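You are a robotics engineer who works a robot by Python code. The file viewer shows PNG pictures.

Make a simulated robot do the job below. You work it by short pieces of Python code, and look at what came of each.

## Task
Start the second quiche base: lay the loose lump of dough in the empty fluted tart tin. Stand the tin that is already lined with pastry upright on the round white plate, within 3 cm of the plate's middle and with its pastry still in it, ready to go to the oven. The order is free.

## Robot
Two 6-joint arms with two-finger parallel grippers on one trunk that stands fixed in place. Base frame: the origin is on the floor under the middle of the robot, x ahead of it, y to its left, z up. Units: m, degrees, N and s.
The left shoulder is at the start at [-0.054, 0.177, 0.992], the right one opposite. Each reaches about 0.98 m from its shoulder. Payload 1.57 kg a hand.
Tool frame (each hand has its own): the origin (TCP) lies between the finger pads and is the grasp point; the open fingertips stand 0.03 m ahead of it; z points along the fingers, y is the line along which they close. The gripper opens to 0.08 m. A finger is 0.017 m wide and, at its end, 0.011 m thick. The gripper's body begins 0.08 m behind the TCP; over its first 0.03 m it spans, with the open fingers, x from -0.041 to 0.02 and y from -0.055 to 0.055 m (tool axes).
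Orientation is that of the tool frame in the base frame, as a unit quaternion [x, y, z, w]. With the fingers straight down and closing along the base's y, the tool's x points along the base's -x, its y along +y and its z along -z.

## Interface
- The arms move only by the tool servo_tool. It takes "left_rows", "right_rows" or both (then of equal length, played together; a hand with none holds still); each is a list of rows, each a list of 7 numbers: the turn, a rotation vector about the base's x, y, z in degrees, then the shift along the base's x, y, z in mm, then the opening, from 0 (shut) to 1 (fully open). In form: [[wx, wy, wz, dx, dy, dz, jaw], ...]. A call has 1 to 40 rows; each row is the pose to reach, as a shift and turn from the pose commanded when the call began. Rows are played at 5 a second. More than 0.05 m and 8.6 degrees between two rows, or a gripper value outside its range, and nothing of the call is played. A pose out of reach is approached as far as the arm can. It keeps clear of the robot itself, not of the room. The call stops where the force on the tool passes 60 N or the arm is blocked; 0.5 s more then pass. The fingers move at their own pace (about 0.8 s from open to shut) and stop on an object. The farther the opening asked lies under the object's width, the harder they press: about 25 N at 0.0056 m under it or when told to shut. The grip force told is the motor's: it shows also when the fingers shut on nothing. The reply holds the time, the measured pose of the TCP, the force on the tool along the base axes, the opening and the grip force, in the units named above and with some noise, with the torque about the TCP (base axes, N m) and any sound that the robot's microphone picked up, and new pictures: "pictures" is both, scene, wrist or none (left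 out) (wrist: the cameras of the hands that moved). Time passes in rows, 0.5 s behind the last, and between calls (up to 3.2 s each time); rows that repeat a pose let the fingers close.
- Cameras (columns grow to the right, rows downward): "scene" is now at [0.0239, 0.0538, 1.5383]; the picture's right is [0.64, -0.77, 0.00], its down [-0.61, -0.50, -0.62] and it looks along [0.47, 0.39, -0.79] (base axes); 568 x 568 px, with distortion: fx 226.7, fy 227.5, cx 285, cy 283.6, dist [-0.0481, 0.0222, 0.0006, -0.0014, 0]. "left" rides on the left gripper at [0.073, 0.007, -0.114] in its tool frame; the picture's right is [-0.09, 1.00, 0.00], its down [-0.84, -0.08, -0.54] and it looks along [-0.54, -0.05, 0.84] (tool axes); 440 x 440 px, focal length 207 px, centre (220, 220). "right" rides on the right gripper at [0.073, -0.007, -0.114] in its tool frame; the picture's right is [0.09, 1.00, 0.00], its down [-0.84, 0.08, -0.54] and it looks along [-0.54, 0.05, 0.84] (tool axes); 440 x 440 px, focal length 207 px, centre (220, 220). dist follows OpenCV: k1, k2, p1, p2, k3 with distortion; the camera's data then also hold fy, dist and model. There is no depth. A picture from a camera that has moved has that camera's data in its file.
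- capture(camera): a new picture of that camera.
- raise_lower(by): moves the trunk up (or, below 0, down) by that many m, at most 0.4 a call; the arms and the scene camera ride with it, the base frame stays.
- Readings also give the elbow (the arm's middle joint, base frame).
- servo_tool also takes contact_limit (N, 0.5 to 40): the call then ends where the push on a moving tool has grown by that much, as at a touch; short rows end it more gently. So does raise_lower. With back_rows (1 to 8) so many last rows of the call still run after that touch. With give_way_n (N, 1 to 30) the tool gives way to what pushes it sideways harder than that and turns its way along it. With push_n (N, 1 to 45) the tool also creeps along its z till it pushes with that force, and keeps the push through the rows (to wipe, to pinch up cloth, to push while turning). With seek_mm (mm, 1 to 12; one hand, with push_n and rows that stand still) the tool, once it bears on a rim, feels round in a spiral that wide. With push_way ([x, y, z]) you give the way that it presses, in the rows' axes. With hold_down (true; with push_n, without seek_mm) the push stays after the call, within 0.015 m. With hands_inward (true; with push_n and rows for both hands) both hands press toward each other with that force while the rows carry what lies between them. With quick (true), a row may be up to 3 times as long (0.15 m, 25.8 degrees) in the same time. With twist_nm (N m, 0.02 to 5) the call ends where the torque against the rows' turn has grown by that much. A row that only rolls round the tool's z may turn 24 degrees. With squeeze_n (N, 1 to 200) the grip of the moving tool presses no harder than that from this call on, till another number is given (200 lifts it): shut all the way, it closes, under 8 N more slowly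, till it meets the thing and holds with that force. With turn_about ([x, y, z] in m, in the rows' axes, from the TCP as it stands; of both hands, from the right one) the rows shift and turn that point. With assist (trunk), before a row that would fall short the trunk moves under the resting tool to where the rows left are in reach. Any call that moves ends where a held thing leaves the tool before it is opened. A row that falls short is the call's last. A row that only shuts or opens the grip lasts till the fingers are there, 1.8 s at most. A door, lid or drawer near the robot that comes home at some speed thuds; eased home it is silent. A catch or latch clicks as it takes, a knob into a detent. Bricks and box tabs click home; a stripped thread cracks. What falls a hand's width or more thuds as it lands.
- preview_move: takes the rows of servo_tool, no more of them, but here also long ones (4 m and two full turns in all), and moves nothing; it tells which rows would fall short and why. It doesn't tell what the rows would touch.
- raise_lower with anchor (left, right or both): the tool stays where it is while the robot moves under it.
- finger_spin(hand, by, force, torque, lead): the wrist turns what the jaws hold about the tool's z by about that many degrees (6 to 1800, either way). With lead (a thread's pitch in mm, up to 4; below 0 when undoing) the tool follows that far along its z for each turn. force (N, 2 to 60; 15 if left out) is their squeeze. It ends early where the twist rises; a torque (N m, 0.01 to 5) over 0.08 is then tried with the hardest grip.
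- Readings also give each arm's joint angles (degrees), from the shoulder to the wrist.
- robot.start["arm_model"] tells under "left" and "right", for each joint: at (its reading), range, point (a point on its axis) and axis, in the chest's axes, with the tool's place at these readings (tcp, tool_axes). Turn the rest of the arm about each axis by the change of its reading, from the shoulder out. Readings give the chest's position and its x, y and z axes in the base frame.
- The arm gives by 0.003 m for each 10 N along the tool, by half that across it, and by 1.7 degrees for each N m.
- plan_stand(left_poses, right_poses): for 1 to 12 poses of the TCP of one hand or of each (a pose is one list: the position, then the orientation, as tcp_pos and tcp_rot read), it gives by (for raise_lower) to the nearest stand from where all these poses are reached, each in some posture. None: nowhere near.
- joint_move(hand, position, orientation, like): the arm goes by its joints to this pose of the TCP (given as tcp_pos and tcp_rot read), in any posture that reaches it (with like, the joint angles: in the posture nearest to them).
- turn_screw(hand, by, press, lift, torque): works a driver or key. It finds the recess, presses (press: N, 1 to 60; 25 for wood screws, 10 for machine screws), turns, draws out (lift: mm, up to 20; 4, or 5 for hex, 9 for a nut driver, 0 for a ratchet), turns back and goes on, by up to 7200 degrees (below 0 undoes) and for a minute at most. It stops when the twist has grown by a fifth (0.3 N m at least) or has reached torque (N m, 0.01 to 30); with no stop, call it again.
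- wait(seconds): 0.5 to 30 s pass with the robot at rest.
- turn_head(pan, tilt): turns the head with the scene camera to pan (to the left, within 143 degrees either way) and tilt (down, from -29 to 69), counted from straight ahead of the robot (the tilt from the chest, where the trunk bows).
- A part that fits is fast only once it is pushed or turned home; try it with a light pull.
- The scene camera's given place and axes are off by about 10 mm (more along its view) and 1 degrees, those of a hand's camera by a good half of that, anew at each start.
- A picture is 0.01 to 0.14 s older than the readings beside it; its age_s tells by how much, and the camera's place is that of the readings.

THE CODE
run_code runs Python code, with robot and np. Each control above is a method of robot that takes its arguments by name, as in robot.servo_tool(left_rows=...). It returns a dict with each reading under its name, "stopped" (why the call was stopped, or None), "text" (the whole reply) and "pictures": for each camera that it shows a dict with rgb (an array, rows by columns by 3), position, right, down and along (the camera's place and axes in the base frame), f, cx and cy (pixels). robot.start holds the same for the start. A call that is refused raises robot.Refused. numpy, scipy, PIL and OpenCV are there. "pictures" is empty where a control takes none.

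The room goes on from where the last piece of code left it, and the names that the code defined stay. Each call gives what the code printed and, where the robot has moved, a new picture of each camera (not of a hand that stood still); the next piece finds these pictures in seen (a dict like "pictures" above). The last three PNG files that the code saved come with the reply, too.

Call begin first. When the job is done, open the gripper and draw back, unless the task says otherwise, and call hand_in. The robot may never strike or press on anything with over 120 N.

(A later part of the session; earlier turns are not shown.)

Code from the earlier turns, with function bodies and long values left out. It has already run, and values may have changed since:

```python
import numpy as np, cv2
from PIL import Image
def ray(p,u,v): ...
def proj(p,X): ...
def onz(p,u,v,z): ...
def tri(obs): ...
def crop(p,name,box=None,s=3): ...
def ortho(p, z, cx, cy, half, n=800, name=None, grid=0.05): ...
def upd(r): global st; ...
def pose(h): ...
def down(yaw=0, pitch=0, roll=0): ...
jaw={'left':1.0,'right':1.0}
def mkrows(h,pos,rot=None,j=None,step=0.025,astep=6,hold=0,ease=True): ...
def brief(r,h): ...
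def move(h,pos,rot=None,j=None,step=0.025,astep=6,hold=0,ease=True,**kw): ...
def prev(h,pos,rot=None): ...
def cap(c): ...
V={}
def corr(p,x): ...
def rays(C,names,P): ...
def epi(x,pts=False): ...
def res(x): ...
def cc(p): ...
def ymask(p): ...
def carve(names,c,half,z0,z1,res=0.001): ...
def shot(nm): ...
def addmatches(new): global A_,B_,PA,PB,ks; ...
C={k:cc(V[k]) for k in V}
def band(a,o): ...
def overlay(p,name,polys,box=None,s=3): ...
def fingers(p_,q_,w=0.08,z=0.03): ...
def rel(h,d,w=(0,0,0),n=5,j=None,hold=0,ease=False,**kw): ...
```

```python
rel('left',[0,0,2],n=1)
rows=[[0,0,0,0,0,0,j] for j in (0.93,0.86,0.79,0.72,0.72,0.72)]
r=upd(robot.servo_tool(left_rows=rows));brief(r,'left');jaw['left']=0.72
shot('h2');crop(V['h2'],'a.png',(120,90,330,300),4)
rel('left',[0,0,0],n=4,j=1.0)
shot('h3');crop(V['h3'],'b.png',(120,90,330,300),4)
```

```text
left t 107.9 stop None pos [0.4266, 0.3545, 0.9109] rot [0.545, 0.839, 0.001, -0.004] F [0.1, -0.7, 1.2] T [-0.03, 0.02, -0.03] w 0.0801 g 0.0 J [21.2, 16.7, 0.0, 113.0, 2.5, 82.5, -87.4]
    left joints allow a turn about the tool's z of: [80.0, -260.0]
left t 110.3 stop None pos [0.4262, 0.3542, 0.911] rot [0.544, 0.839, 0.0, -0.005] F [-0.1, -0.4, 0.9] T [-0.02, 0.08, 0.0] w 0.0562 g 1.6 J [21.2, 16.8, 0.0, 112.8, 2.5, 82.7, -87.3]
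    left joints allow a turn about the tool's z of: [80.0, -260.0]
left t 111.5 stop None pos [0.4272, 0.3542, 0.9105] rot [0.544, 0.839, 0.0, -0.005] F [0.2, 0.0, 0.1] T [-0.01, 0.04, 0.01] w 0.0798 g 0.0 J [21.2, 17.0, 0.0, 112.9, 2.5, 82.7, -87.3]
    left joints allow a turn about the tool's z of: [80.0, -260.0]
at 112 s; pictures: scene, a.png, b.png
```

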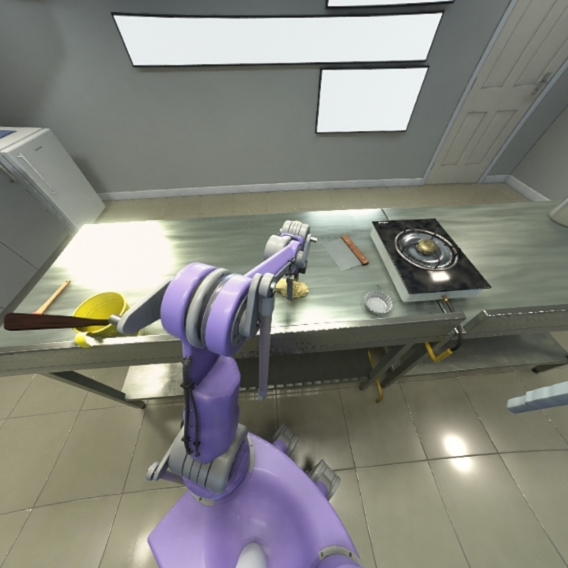

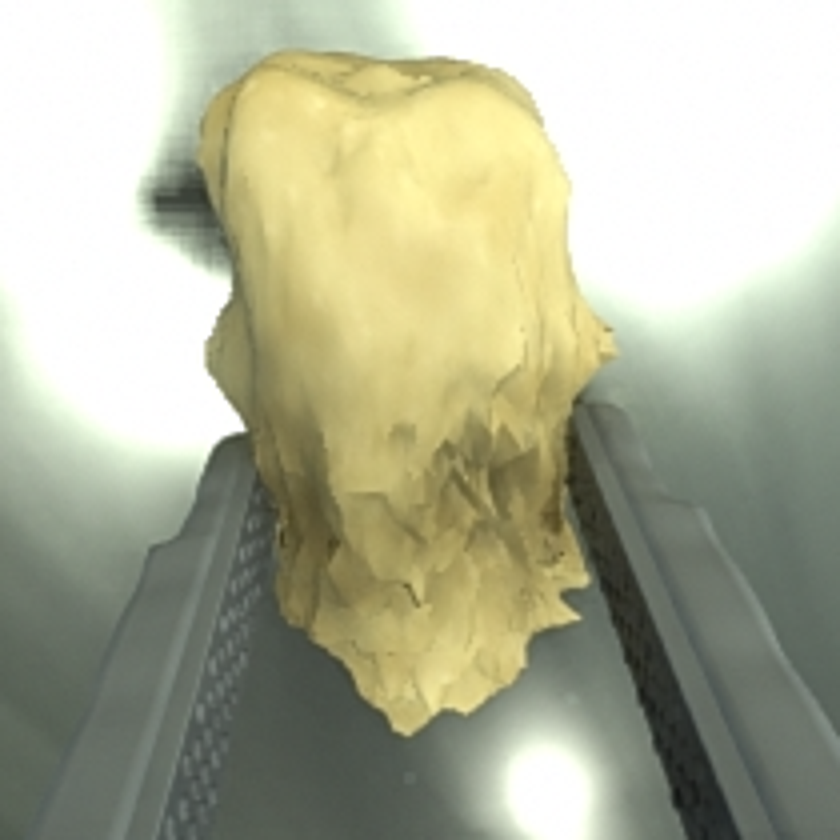

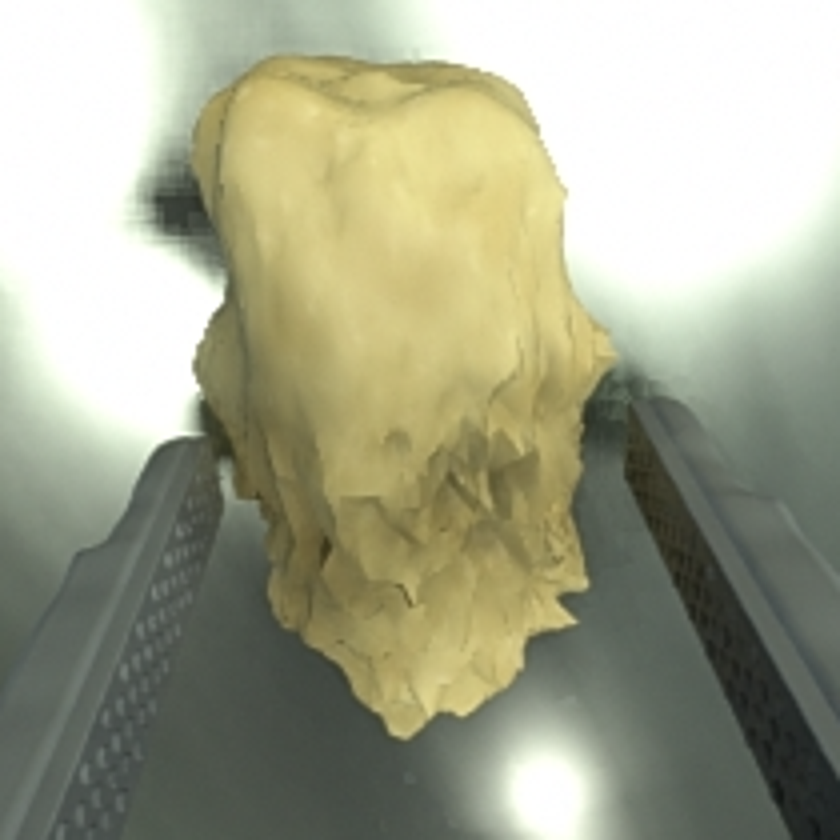

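```python
rel('left',[0,0,70],n=8,ease=True)
move('left',[0.44,0.33,0.99],down(-66),hold=2);shot('h4')
ortho(C['h4'],0.892,0.42,0.365,0.09,720,'a.png',grid=0.02)
def tip2tcp(tip,q): return np.array(tip)-q.apply([0,0,0.03])
ay=-67;t=np.array([np.cos(np.radians(ay)),np.sin(np.radians(ay)),0]);n=np.array([-t[1],t[0],0])
c0=np.array([0.423,0.358,0])
qL=down(ay,20);qR=down(ay+180,20)
move('left',tip2tcp(c0-t*0.085+[0,0,0.95],qL),qL,j=0.2)
tg=tip2tcp(c0+t*0.085+[0,0,0.95],qR)
prev('right',[0.42,0.05,1.10],down(70,10))
move('right',[0.42,0.05,1.10],down(70,10),j=0.2,step=0.03)
prev('right',tg,qR)
```

```text
left t 113.4 stop None pos [0.4259, 0.3553, 0.9805] rot [0.544, 0.839, 0.0, -0.005] F [-0.7, 0.0, 0.6] T [0.01, -0.01, 0.02] w 0.0798 g 0.1 J [21.6, 12.0, 0.0, 101.2, 2.6, 82.7, -87.7]
    left joints allow a turn about the tool's z of: [80.0, -260.0]
left t 114.5 stop None pos [0.4412, 0.3289, 0.9893] rot [0.545, 0.839, 0.0, 0.004] F [-0.8, -0.8, -0.3] T [0.0, -0.01, 0.0] w 0.0798 g 0.1 J [18.4, 12.0, 0.0, 99.2, 2.8, 82.0, -84.6]
    left joints allow a turn about the tool's z of: [80.0, -250.0]
left t 116.6 stop None pos [0.3857, 0.4461, 0.9794] rot [0.542, 0.823, -0.096, 0.144] F [0.9, -0.2, -0.4] T [0.0, 0.02, 0.0] w 0.0236 g 0.0 J [41.8, 17.2, 0.0, 104.2, 24.2, 90.7, -109.9]
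    left joints allow a turn about the tool's z of: [60.0, -280.0]
every row is in reach
right t 120.7 stop None pos [0.419, 0.0493, 1.1003] rot [-0.571, 0.817, 0.049, 0.071] F [-0.3, -0.1, -0.8] T [0.02, -0.01, 0.03] w 0.016 g 0.0 J [-24.7, 6.5, 0.0, 81.8, 3.8, 75.7, -46.3]
    right joints allow a turn about the tool's z of: [210.0, -120.0]
every row is in reach
at 121 s; pictures: scene, right, left, a.png
```

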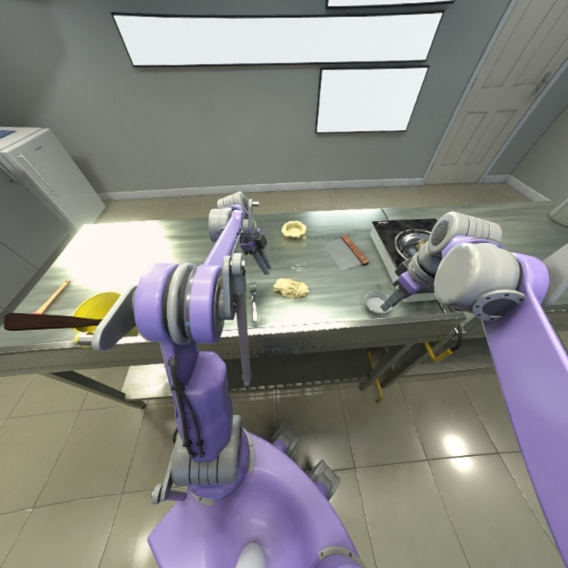

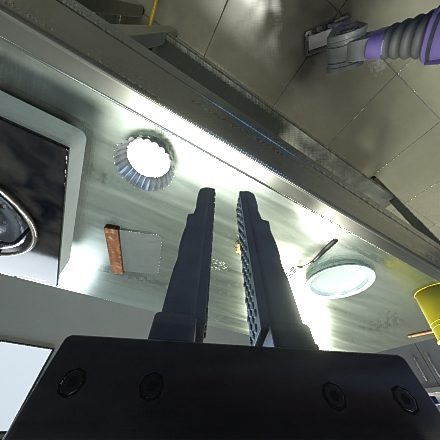

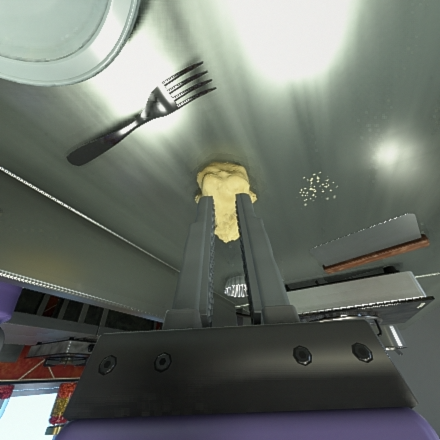

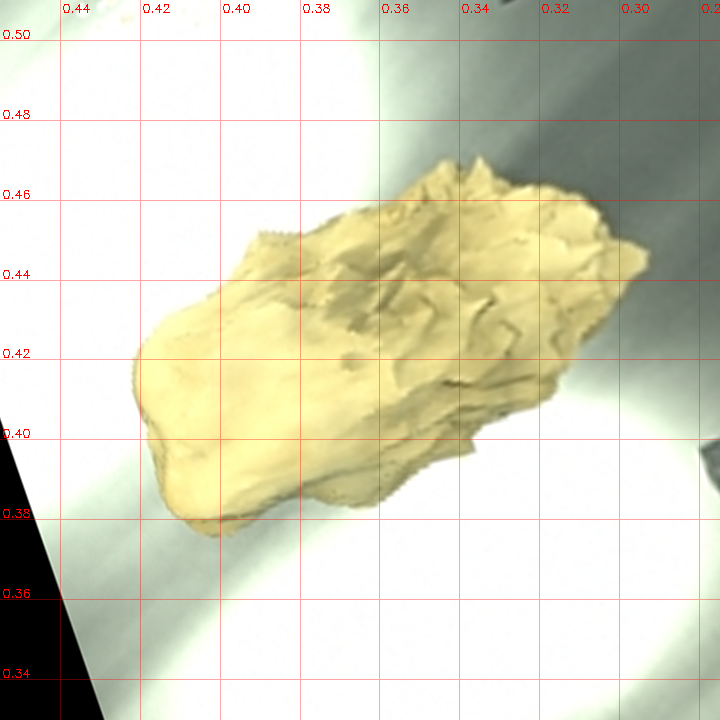

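```python
move('right',tg,qR,step=0.03)
move('left',tip2tcp(c0-t*0.085+[0,0,0.895],qL),qL,step=0.015)
move('left',tip2tcp(c0-t*0.085+[0,0,0.879],qL),qL,step=0.003,ease=False,contact_limit=4)
move('right',tip2tcp(c0+t*0.085+[0,0,0.90],qR),qR,step=0.015)
move('right',tip2tcp(c0+t*0.085+[0,0,0.879],qR),qR,step=0.003,ease=False,contact_limit=4)
rows=lambda d,j,k=8:[[0,0,0,*[float(v) for v in d*i/k],j] for i in range(1,k+1)]
print(robot.preview_move(left_rows=rows(t*40,0.2),right_rows=rows(-t*40,0.2))['text'])
crop(cap('scene'),'a.png',(220,200,380,330),6)
```

```text
right t 123.7 stop None pos [0.46, 0.2721, 0.9784] rot [0.821, -0.543, -0.147, -0.095] F [0.0, 0.3, -0.2] T [-0.05, 0.0, 0.0] w 0.016 g 0.1 J [-36.5, 40.0, 0.0, 89.0, 15.2, 79.4, -79.3]
    right joints allow a turn about the tool's z of: [250.0, -90.0]
left t 125.2 stop None pos [0.3872, 0.4456, 0.9237] rot [0.546, 0.819, -0.096, 0.145] F [-0.4, -0.1, -0.5] T [-0.02, -0.01, 0.0] w 0.0161 g 0.0 J [41.1, 21.3, 0.0, 113.3, 24.3, 90.5, -109.7]
    left joints allow a turn about the tool's z of: [60.0, -280.0]
left t 126.9 stop None pos [0.3864, 0.4462, 0.9067] rot [0.542, 0.822, -0.096, 0.145] F [0.8, 0.7, -0.7] T [-0.02, -0.01, 0.01] w 0.0161 g 0.1 J [41.0, 22.5, 0.0, 116.1, 24.4, 90.3, -109.1]
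    left joints allow a turn about the tool's z of: [60.0, -280.0]
right t 128.4 stop None pos [0.4617, 0.2703, 0.9276] rot [0.822, -0.543, -0.143, -0.095] F [-0.3, -0.2, -0.1] T [0.01, -0.03, 0.04] w 0.016 g 0.0 J [-36.1, 41.6, 0.0, 97.1, 14.8, 79.3, -79.6]
    right joints allow a turn about the tool's z of: [250.0, -90.0]
right t 130.1 stop None pos [0.4602, 0.2687, 0.907] rot [0.822, -0.543, -0.143, -0.095] F [-0.3, 0.3, -0.5] T [0.03, -0.02, -0.02] w 0.016 g 0.0 J [-35.9, 42.2, 0.0, 100.2, 14.8, 79.4, -79.8]
    right joints allow a turn about the tool's z of: [250.0, -90.0]
every row is in reach
at 130 s; pictures: scene, right, left, a.png
```

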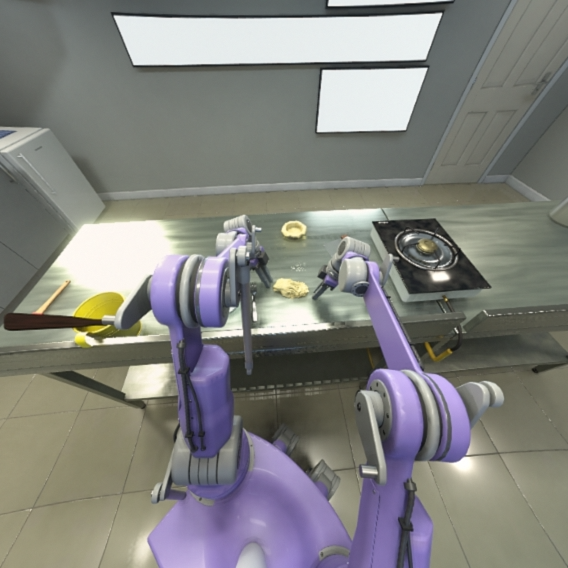

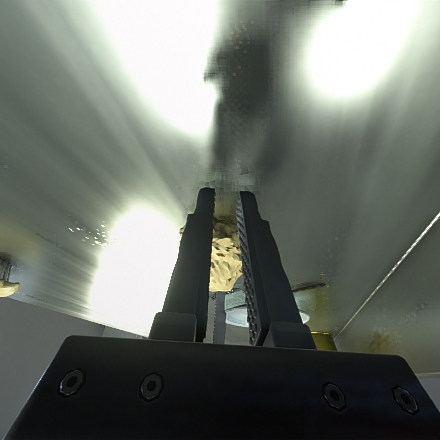

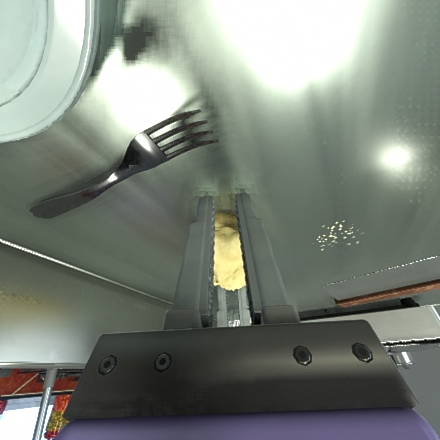

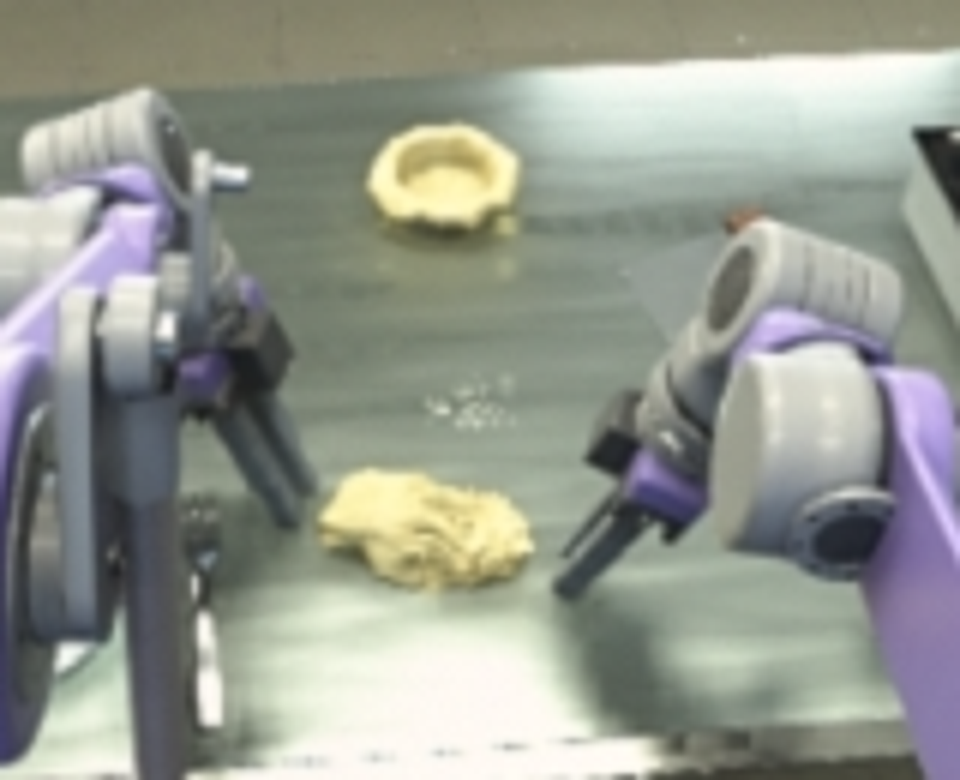

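```python
def both(dl,dr,k=10,hold=1,**kw):
    a=rows(np.array(dl),jaw['left'],k);b=rows(np.array(dr),jaw['right'],k)
    r=upd(robot.servo_tool(left_rows=a+[a[-1]]*hold,right_rows=b+[b[-1]]*hold,**kw));brief(r,'left');brief(r,'right');return r
both(t*30,-t*30,k=12,contact_limit=12)
crop(cap('scene'),'a.png',(240,240,350,320),8)
```

```text
left t 132.9 stop None pos [0.3959, 0.4191, 0.9054] rot [0.543, 0.822, -0.095, 0.144] F [-1.1, 3.1, 0.1] T [0.07, 0.0, 0.0] w 0.0161 g 0.4 J [38.0, 21.0, 0.0, 116.7, 24.2, 89.0, -106.4]
    left joints allow a turn about the tool's z of: [60.0, -270.0]
    right joints allow a turn about the tool's z of: [250.0, -90.0]
right t 132.9 stop None pos [0.4497, 0.2956, 0.9071] rot [0.821, -0.543, -0.146, -0.095] F [0.9, -2.7, 0.3] T [-0.03, -0.02, -0.01] w 0.016 g 0.5 J [-38.3, 43.8, 0.0, 99.5, 14.7, 78.8, -77.4]
    left joints allow a turn about the tool's z of: [60.0, -270.0]
    right joints allow a turn about the tool's z of: [250.0, -90.0]
at 133 s; pictures: scene, right, left, a.png
```

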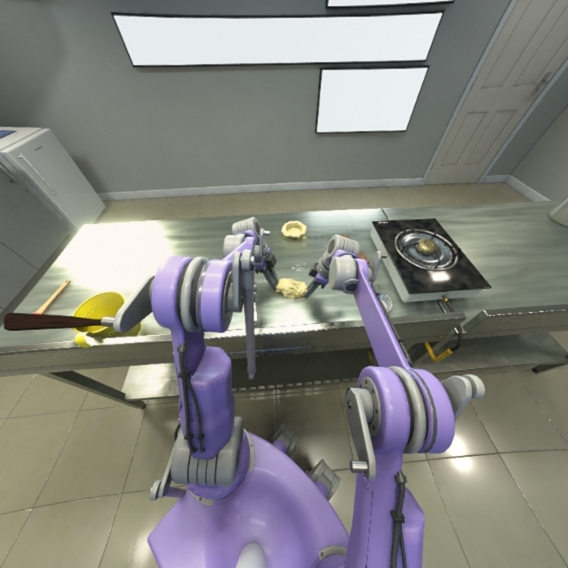

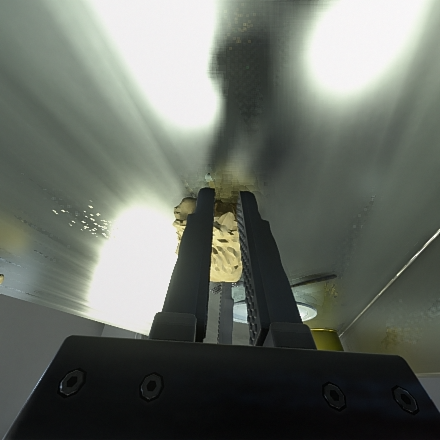

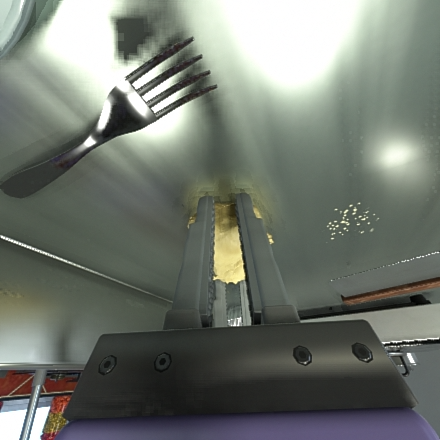

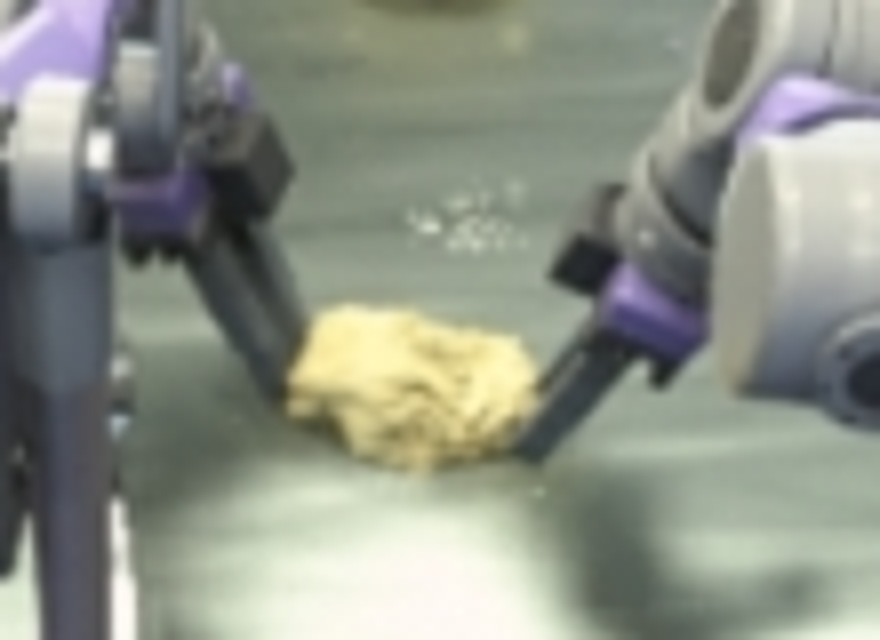

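```python
def both_to(dl,pl,zl=0.879,k=12,do=True,**kw):
    out={}
    for h,sg,yw in (('left',-1,ay),('right',1,ay+180)):
        q=down(yw,pl);tgp=tip2tcp(c0+sg*t*dl+[0,0,zl],q)
        p_,q_=pose(h);w=(q*q_.inv()).as_rotvec(degrees=True);dp=(tgp-p_)*1000
        rr=[[float(v) for v in (*(w*i/k),*(dp*i/k),jaw[h])] for i in range(1,k+1)]
        out[h+'_rows']=rr+[rr[-1]]
    tx=robot.preview_move(**out)['text'];print(dl,pl,tx[:260])
    if do and tx.startswith('every'):
        r=upd(robot.servo_tool(**out,**kw));brief(r,'left');brief(r,'right')
for pl in (6,9,12): both_to(0.044,pl,do=False)
both_to(0.047,10,zl=0.880,contact_limit=12)
crop(cap('scene'),'a.png',(240,240,350,320),8)
```

```text
0.044 6 every row is in reach
0.044 9 every row is in reach
0.044 12 every row is in reach
0.047 10 every row is in reach
left t 135.9 stop None pos [0.4035, 0.4068, 0.909] rot [0.549, 0.831, -0.049, 0.071] F [-1.6, 2.3, -0.4] T [0.06, 0.04, 0.02] w 0.0161 g 0.3 J [32.4, 18.3, 0.0, 114.3, 14.2, 85.0, -100.5]
    left joints allow a turn about the tool's z of: [70.0, -270.0]
    right joints allow a turn about the tool's z of: [240.0, -100.0]
right t 135.9 stop None pos [0.4424, 0.3111, 0.9106] rot [0.831, -0.55, -0.071, -0.051] F [0.2, -3.5, 0.6] T [-0.05, -0.04, -0.02] w 0.016 g 0.1 J [-42.9, 46.3, 0.0, 95.8, 3.8, 80.3, -71.0]
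    left joints allow a turn about the tool's z of: [70.0, -270.0]
    right joints allow a turn about the tool's z of: [240.0, -100.0]
at 136 s; pictures: scene, right, left, a.png
```

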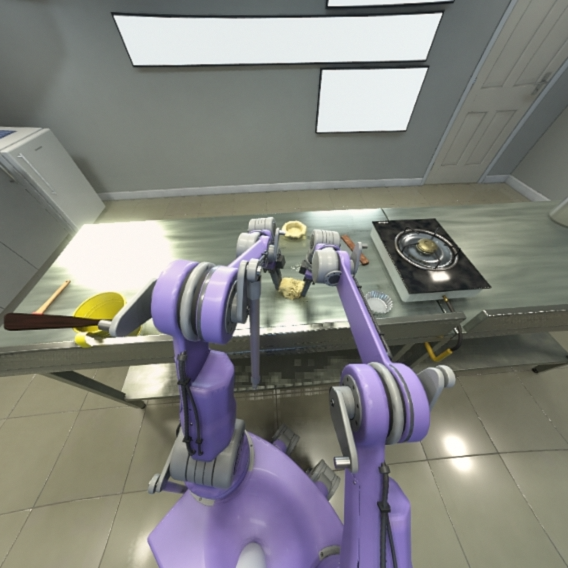

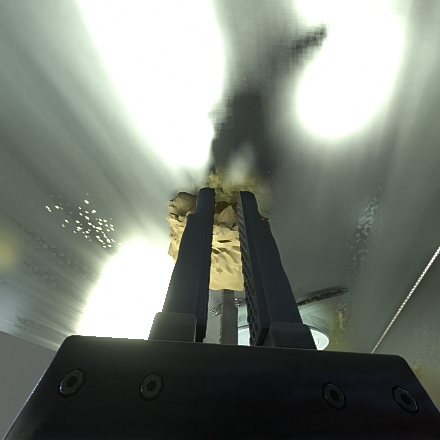

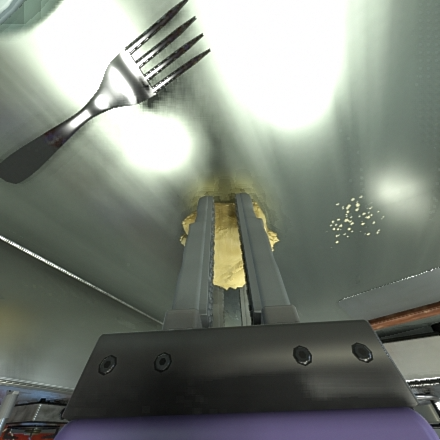

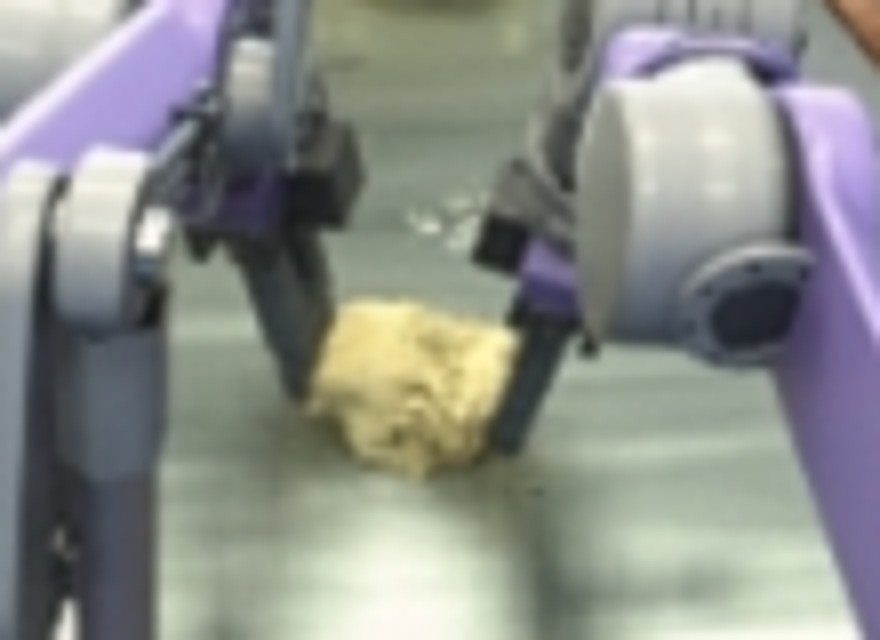

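```python
both_to(0.041,8,zl=0.880,k=8,contact_limit=12)
crop(cap('scene'),'a.png',(240,240,350,320),8)
both(-t*22,t*22,k=6)
both(-t*10+[0,0,90],t*30+[0,0,90],k=8)
move('right',[0.42,0.05,1.10],down(70,10),j=1.0,step=0.03)
move('right',[0.33,-0.18,1.16],down(30,0),j=1.0,step=0.03)
move('left',[0.44,0.33,0.99],down(-66),j=1.0,hold=3);shot('h5')
ortho(C['h5'],0.895,0.42,0.36,0.07,700,'b.png',grid=0.02)
```

```text
0.041 8 every row is in reach
left t 137.8 stop None pos [0.4044, 0.3996, 0.9118] rot [0.549, 0.833, -0.039, 0.059] F [-0.7, 2.8, 0.2] T [0.08, 0.02, -0.02] w 0.0161 g 0.4 J [30.7, 17.4, 0.0, 114.0, 12.3, 84.2, -98.7]
    left joints allow a turn about the tool's z of: [70.0, -270.0]
    right joints allow a turn about the tool's z of: [240.0, -100.0]
right t 137.8 stop None pos [0.4401, 0.3146, 0.9087] rot [0.83, -0.553, -0.06, -0.037] F [2.5, -3.4, 1.1] T [-0.09, -0.06, -0.02] w 0.016 g 0.3 J [-43.9, 47.7, 0.0, 94.9, 1.9, 81.5, -69.5]
    left joints allow a turn about the tool's z of: [70.0, -270.0]
    right joints allow a turn about the tool's z of: [240.0, -100.0]
left t 139.4 stop None pos [0.3969, 0.4189, 0.9104] rot [0.549, 0.833, -0.04, 0.06] F [0.3, -0.6, -1.2] T [0.02, 0.02, 0.01] w 0.016 g 0.0 J [33.2, 18.1, 0.0, 114.0, 12.7, 84.8, -101.2]
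    left joints allow a turn about the tool's z of: [70.0, -270.0]
    right joints allow a turn about the tool's z of: [240.0, -100.0]
right t 139.4 stop None pos [0.4484, 0.296, 0.9096] rot [0.831, -0.552, -0.061, -0.038] F [-0.4, 0.6, 0.7] T [0.0, -0.02, -0.02] w 0.016 g 0.1 J [-42.2, 46.2, 0.0, 95.8, 2.4, 81.4, -71.3]
    left joints allow a turn about the tool's z of: [70.0, -270.0]
    right joints allow a turn about the tool's z of: [240.0, -100.0]
left t 141.4 stop None pos [0.3935, 0.4277, 1.0002] rot [0.549, 0.833, -0.04, 0.06] F [-0.2, -0.6, 0.4] T [-0.03, 0.01, 0.0] w 0.016 g 0.1 J [35.2, 12.7, 0.0, 99.1, 12.8, 85.2, -103.1]
    left joints allow a turn about the tool's z of: [70.0, -270.0]
    right joints allow a turn about the tool's z of: [240.0, -100.0]
right t 141.4 stop None pos [0.4599, 0.2689, 0.9969] rot [0.831, -0.552, -0.061, -0.038] F [0.5, 0.3, 0.0] T [-0.03, 0.01, 0.02] w 0.016 g 0.0 J [-40.4, 42.0, 0.0, 82.6, 2.6, 81.5, -73.0]
    left joints allow a turn about the tool's z of: [70.0, -270.0]
    right joints allow a turn about the tool's z of: [240.0, -100.0]
right t 144.3 stop None pos [0.4197, 0.0497, 1.1021] rot [-0.573, 0.815, 0.047, 0.071] F [0.4, 0.8, -0.7] T [0.01, 0.01, -0.01] w 0.0801 g 0.1 J [-25.1, 6.2, 0.0, 81.4, 3.4, 75.6, -46.2]
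    right joints allow a turn about the tool's z of: [210.0, -120.0]
right t 147.2 stop None pos [0.3312, -0.1789, 1.1579] rot [-0.26, 0.966, 0.003, -0.001] F [0.6, -0.4, 0.0] T [0.01, -0.04, 0.01] w 0.0801 g 0.1 J [0.7, -12.2, 0.0, 71.2, 0.4, 82.0, -30.9]
    right joints allow a turn about the tool's z of: [200.0, -140.0]
left t 149.3 stop None pos [0.4394, 0.3304, 0.9901] rot [0.547, 0.837, 0.001, -0.001] F [0.1, -0.8, 0.6] T [0.0, 0.02, 0.01] w 0.0798 g 0.1 J [18.5, 11.7, 0.0, 99.2, 2.4, 82.2, -85.0]
    left joints allow a turn about the tool's z of: [80.0, -250.0]
at 149 s; pictures: scene, right, left, a.png, b.png
```

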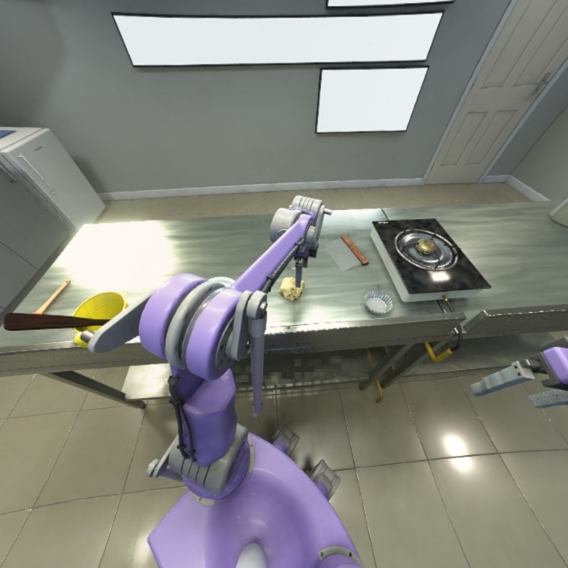

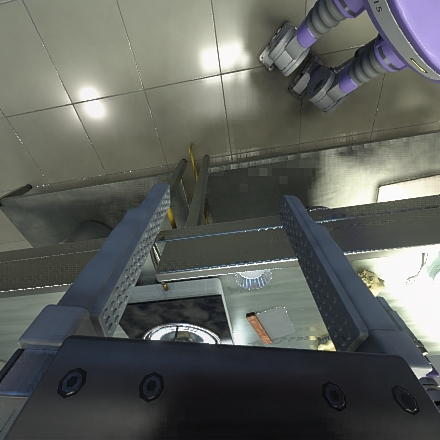

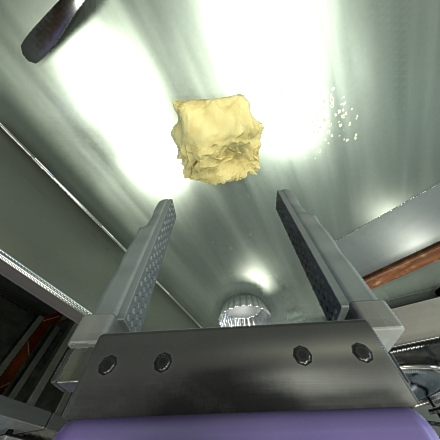

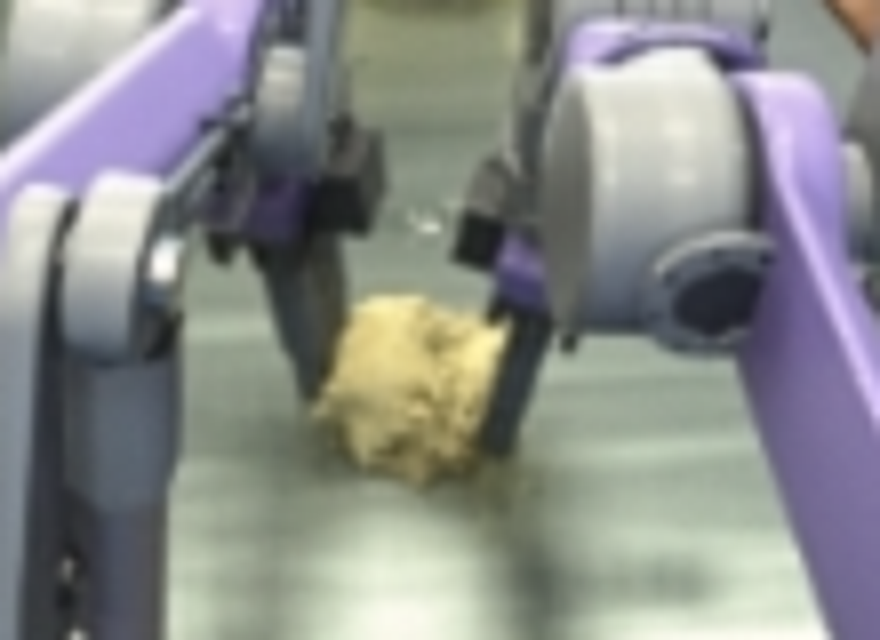

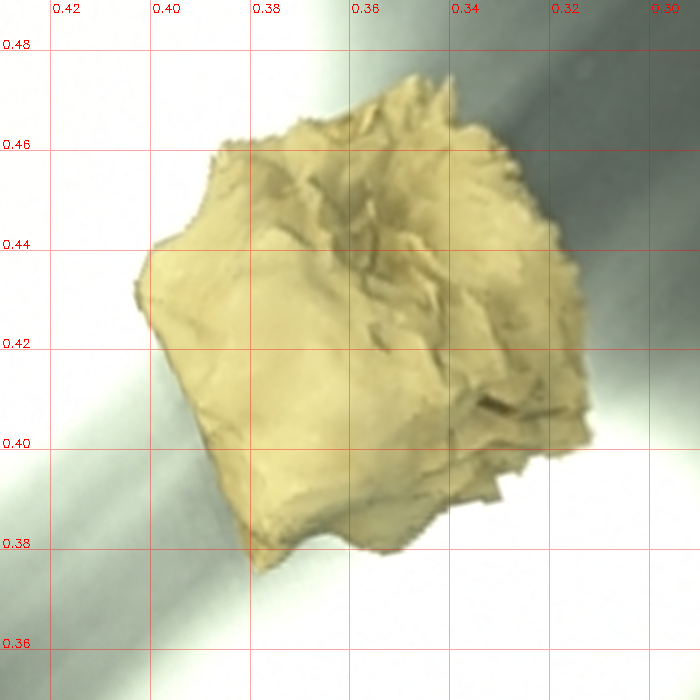

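```python
move('left',[0.425,0.357,0.99],down(23),hold=2,astep=8);shot('h6')
move('left',[0.425,0.357,0.99],down(113),hold=2,astep=8);shot('h7')
move('left',[0.36,0.33,0.99],down(23,10),hold=2,astep=8);shot('h8')
move('left',[0.395,0.43,0.98],down(-67,10),hold=2,astep=8);shot('h9')
G,K=carve(['h5','h6','h7','h8','h9'],[0.425,0.357],0.065,0.871,0.95)
Pd=G[K]
for z in np.arange(0.875,0.945,0.006):
    Q=Pd[np.abs(Pd[:,2]-z)<0.0006][:,:2]
    if len(Q)==0: continue
    print(round(z,3),Q.mean(0).round(4),' '.join('%d:%.0f'%(a,1000*np.ptp(Q@[-np.sin(np.radians(a)),np.cos(np.radians(a))])) for a in range(-97,83,15)))
ims=[ortho(C[k],0.895,0.425,0.357,0.07,400,grid=0.02) for k in ('h5','h6','h7')]
ims2=[cv2.resize(np.asarray(V[k]['rgb']).astype(np.uint8)[120:280,145:305],(400,400),interpolation=cv2.INTER_CUBIC) for k in ('h7','h8','h9')]
Image.fromarray(np.vstack([np.hstack(ims),np.hstack(ims2)])).save('a.png')
```

```text
left t 153.2 stop None pos [0.426, 0.357, 0.99] rot [-0.201, 0.979, 0.0, 0.0] F [0.2, -0.6, -0.4] T [-0.04, 0.0, 0.01] w 0.0798 g 0.0 J [22.1, 11.2, 0.0, 99.7, 3.0, 82.4, 0.9]
    left joints allow a turn about the tool's z of: [170.0, -170.0]
left t 157.1 stop None pos [0.4247, 0.3572, 0.9906] rot [0.832, -0.555, 0.0, 0.001] F [0.0, -0.6, 0.7] T [-0.01, 0.03, 0.0] w 0.0798 g 0.1 J [22.0, 11.3, 0.0, 99.6, 3.0, 82.6, 90.4]
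    left joints allow a turn about the tool's z of: [260.0, -80.0]
left t 161.0 stop None pos [0.3603, 0.328, 0.9899] rot [-0.198, 0.976, 0.016, 0.087] F [0.1, 0.1, 0.8] T [-0.02, -0.02, 0.01] w 0.0798 g 0.2 J [21.9, -6.2, 0.0, 103.8, 3.1, 72.3, 1.0]
    left joints allow a turn about the tool's z of: [170.0, -170.0]
left t 164.9 stop None pos [0.3936, 0.4313, 0.9811] rot [0.549, 0.831, -0.048, 0.071] F [0.1, 0.5, 0.4] T [-0.01, -0.01, -0.01] w 0.0798 g 0.0 J [35.9, 14.4, 0.0, 102.4, 14.4, 85.8, -103.9]
    left joints allow a turn about the tool's z of: [60.0, -270.0]
0.875 [0.4327 0.3596] -97:91 -82:90 -67:88 -52:89 -37:84 -22:83 -7:81 8:81 23:77 38:78 53:83 68:89
0.881 [0.4313 0.3596] -97:94 -82:91 -67:90 -52:92 -37:89 -22:87 -7:85 8:82 23:78 38:84 53:93 68:95
0.887 [0.4302 0.3591] -97:96 -82:94 -67:89 -52:90 -37:87 -22:88 -7:88 8:83 23:80 38:86 53:94 68:96
0.893 [0.4289 0.3585] -97:98 -82:92 -67:87 -52:88 -37:88 -22:90 -7:90 8:85 23:81 38:88 53:98 68:101
0.899 [0.4265 0.358 ] -97:96 -82:86 -67:83 -52:88 -37:89 -22:92 -7:90 8:84 23:79 38:86 53:96 68:99
0.905 [0.4235 0.3578] -97:85 -82:77 -67:75 -52:80 -37:87 -22:90 -7:87 8:81 23:77 38:81 53:88 68:90
0.911 [0.4208 0.3576] -97:77 -82:69 -67:66 -52:71 -37:77 -22:80 -7:79 8:74 23:71 38:75 53:80 68:81
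0.917 [0.4178 0.3584] -97:65 -82:59 -67:57 -52:61 -37:65 -22:68 -7:67 8:62 23:61 38:64 53:68 68:69
0.923 [0.4149 0.3594] -97:57 -82:52 -67:50 -52:52 -37:55 -22:55 -7:54 8:50 23:49 38:54 53:57 68:58
0.929 [0.412  0.3606] -97:47 -82:44 -67:41 -52:42 -37:43 -22:43 -7:42 8:38 23:38 38:43 53:46 68:48
0.935 [0.4093 0.3619] -97:34 -82:33 -67:33 -52:30 -37:32 -22:32 -7:30 8:27 23:27 38:31 53:33 68:33
0.941 [0.4063 0.3627] -97:22 -82:24 -67:24 -52:22 -37:20 -22:18 -7:16 8:13 23:13 38:16 53:19 68:21
at 165 s; pictures: scene, left, a.png
```

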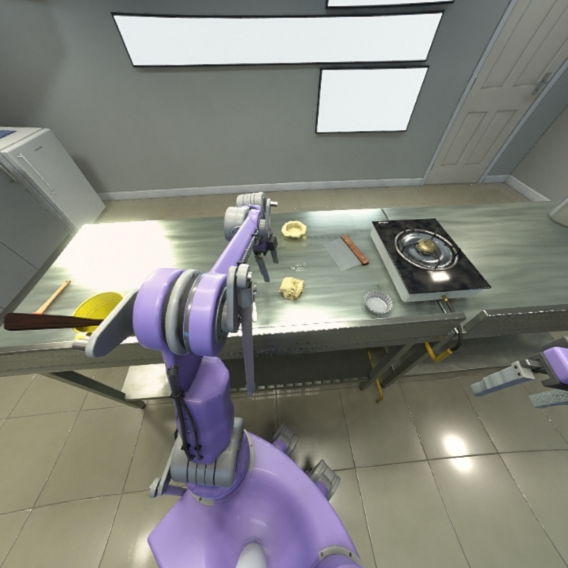

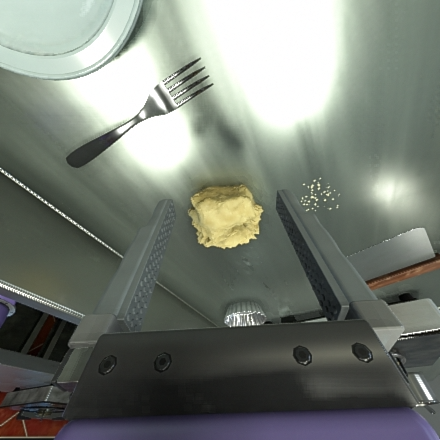

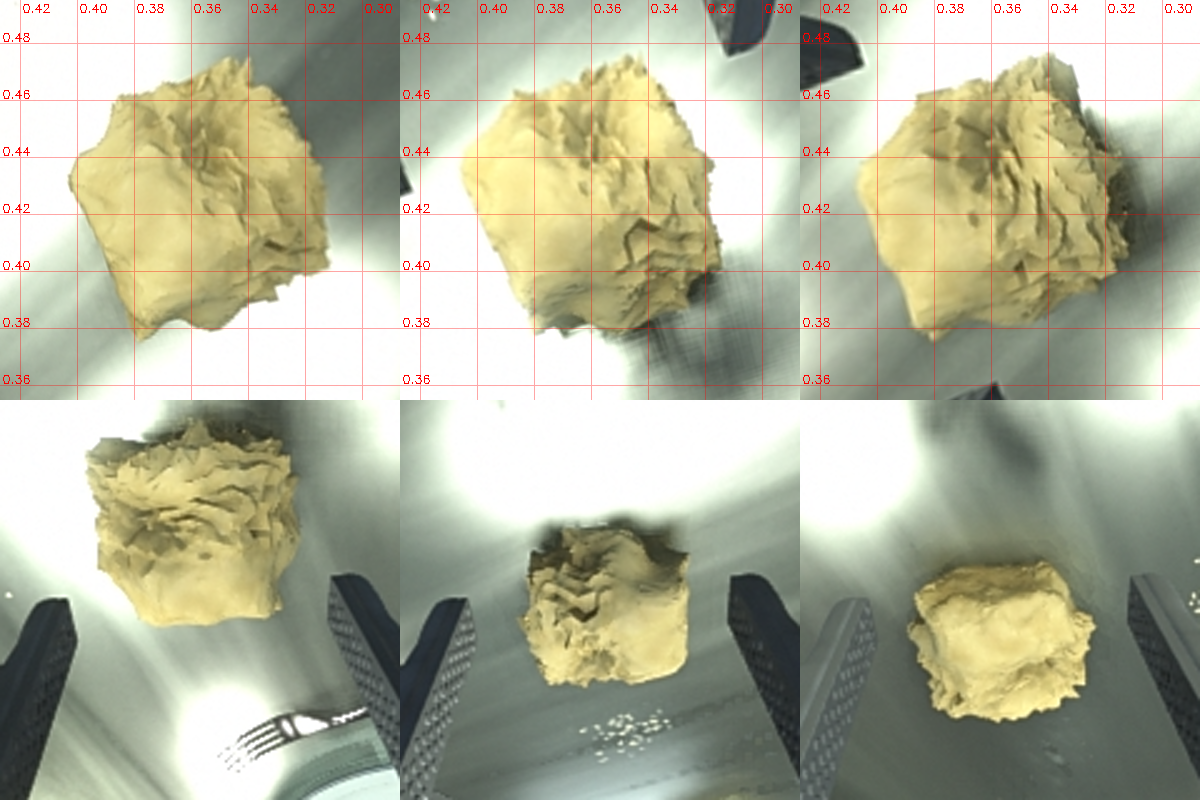

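```python
Q=Pd[(Pd[:,2]>0.882)&(Pd[:,2]<0.903)][:,:2];Q=np.unique(Q.round(4),axis=0)
cm=Pd[(Pd[:,2]>0.888)&(Pd[:,2]<0.905)].mean(0);print(cm)
for a in range(-100,40,10):
    print(a,' '.join('%d:%.0f'%(o*1000,band(a,o)[1]*1000) for o in (-0.012,-0.008,-0.004,0,0.004,0.008,0.012)),band(a,0)[0].round(4))
```

```text
[0.42732938 0.35825204 0.89645338]
-100 -12:96 -8:100 -4:101 0:96 4:96 8:96 12:96 [0.4298 0.3578]
-90 -12:87 -8:90 -4:92 0:95 4:96 8:96 12:96 [0.4275 0.3583]
-80 -12:89 -8:89 -4:89 0:91 4:92 8:94 12:92 [0.4248 0.3578]
-70 -12:90 -8:90 -4:90 0:89 4:88 8:87 12:87 [0.4249 0.3574]
-60 -12:89 -8:89 -4:90 0:92 4:92 8:90 12:89 [0.4259 0.3574]
-50 -12:87 -8:92 -4:92 0:92 4:92 8:92 12:91 [0.4258 0.357 ]
-40 -12:88 -8:88 -4:90 0:92 4:92 8:92 12:92 [0.4253 0.3559]
-30 -12:91 -8:93 -4:93 0:92 4:91 8:90 12:88 [0.4255 0.355 ]
-20 -12:93 -8:93 -4:93 0:92 4:90 8:88 12:80 [0.4267 0.3564]
-10 -12:91 -8:91 -4:90 0:89 4:87 8:84 12:83 [0.4274 0.3587]
0 -12:83 -8:85 -4:86 0:84 4:85 8:85 12:85 [0.4273 0.361 ]
10 -12:78 -8:79 -4:83 0:84 4:85 8:85 12:85 [0.4273 0.3586]
20 -12:80 -8:81 -4:81 0:81 4:82 8:80 12:78 [0.4278 0.3571]
30 -12:83 -8:82 -4:81 0:80 4:78 8:77 12:77 [0.4271 0.3586]
at 165 s; pictures: none, as the robot has not moved
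```

```python
move('left',[0.4255,0.357,0.96],down(-67),hold=2)
move('left',[0.4255,0.357,0.907],down(-67),step=0.004,ease=False,contact_limit=8)
shot('i0');crop(V['i0'],'a.png',(120,110,330,320),4)
```

```text
left t 166.6 stop None pos [0.4266, 0.3577, 0.9598] rot [0.551, 0.835, 0.0, 0.001] F [0.0, -0.3, -0.1] T [0.01, -0.01, -0.02] w 0.0798 g 0.2 J [22.0, 13.0, 0.0, 104.6, 3.3, 82.3, -89.2]
    left joints allow a turn about the tool's z of: [80.0, -260.0]
left t 170.2 stop stopped in row 14 (left hand): the force on the tool changed by as much as was asked; the commanded pose now lies on the row's line, as far along as the tool got pos [0.4251, 0.3576, 0.9095] rot [0.551, 0.835, -0.001, 0.001] F [-0.8, -0.3, 2.6] T [0.0, 0.08, 0.02] w 0.0798 g 0.6 J [21.7, 16.7, 0.0, 113.2, 3.3, 82.4, -88.9]
    left joints allow a turn about the tool's z of: [80.0, -260.0]
    stopped in row 14 (left hand): the force on the tool changed by as much as was asked; the commanded pose now lies on the row's line, as far along as the tool got
at 170 s; pictures: scene, left, a.png
```

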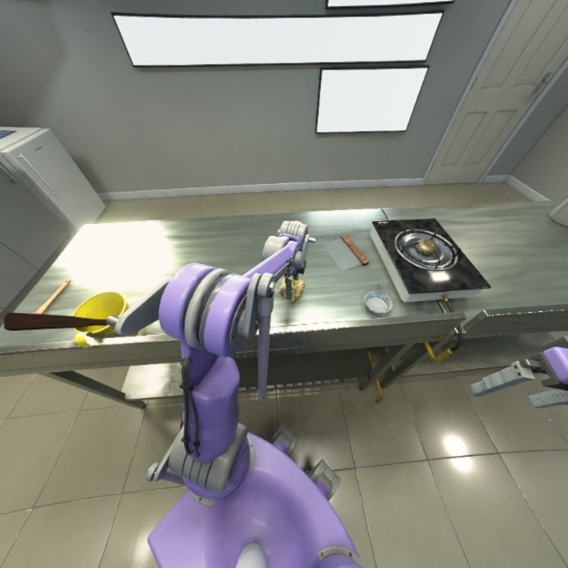

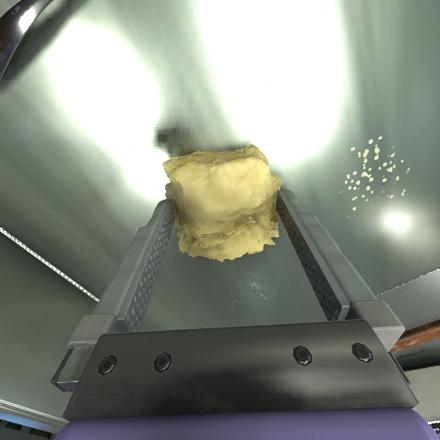

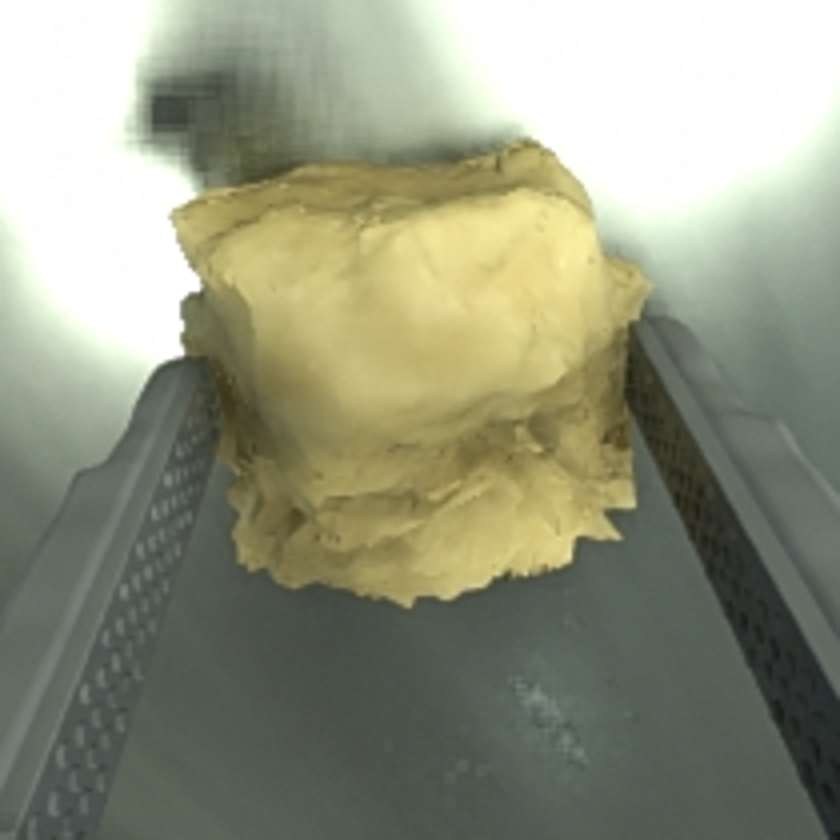

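```python
rr=[[0,0,0,0,0,0,j] for j in (0.92,0.84,0.76,0.68,0.6,0.6,0.6)]
r=upd(robot.servo_tool(left_rows=rr));brief(r,'left');jaw['left']=0.6
shot('i1');crop(V['i1'],'a.png',(120,110,330,320),3)
rel('left',[0,0,20],n=8,ease=True,hold=1)
shot('i2');crop(V['i2'],'b.png',(120,110,330,320),3)
brief(upd(robot.wait(seconds=2)),'left')
shot('i3');crop(V['i3'],'c.png',(120,110,330,320),3)
```

```text
left t 173.6 stop stopped in row 7 (left hand): the held thing left the tool; the commanded pose is now the measured one pos [0.4258, 0.3555, 0.9102] rot [0.552, 0.834, 0.0, -0.001] F [0.2, 0.0, 1.1] T [0.01, -0.01, 0.0] w 0.0492 g 3.0 J [21.4, 16.6, 0.0, 113.2, 2.9, 82.4, -88.6]
    left joints allow a turn about the tool's z of: [80.0, -260.0]
    stopped in row 7 (left hand): the held thing left the tool; the commanded pose is now the measured one
left t 174.4 stop stopped in row 2 (left hand): the held thing left the tool; the commanded pose is now the measured one pos [0.4256, 0.3566, 0.9103] rot [0.552, 0.834, 0.0, -0.001] F [-0.7, -0.2, 1.2] T [0.03, 0.01, 0.01] w 0.0464 g 3.1 J [21.4, 16.6, 0.0, 113.0, 2.9, 82.4, -88.6]
    left joints allow a turn about the tool's z of: [80.0, -260.0]
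    stopped in row 2 (left hand): the held thing left the tool; the commanded pose is now the measured one
left t 176.5 stop None pos [0.4254, 0.3564, 0.9101] rot [0.552, 0.834, 0.0, -0.002] F [0.1, -0.2, 0.9] T [0.02, -0.03, 0.01] w 0.0466 g 2.2 J [21.4, 16.6, 0.0, 113.1, 2.8, 82.4, -88.5]
at 177 s; pictures: scene, left, a.png, b.png, c.png
```

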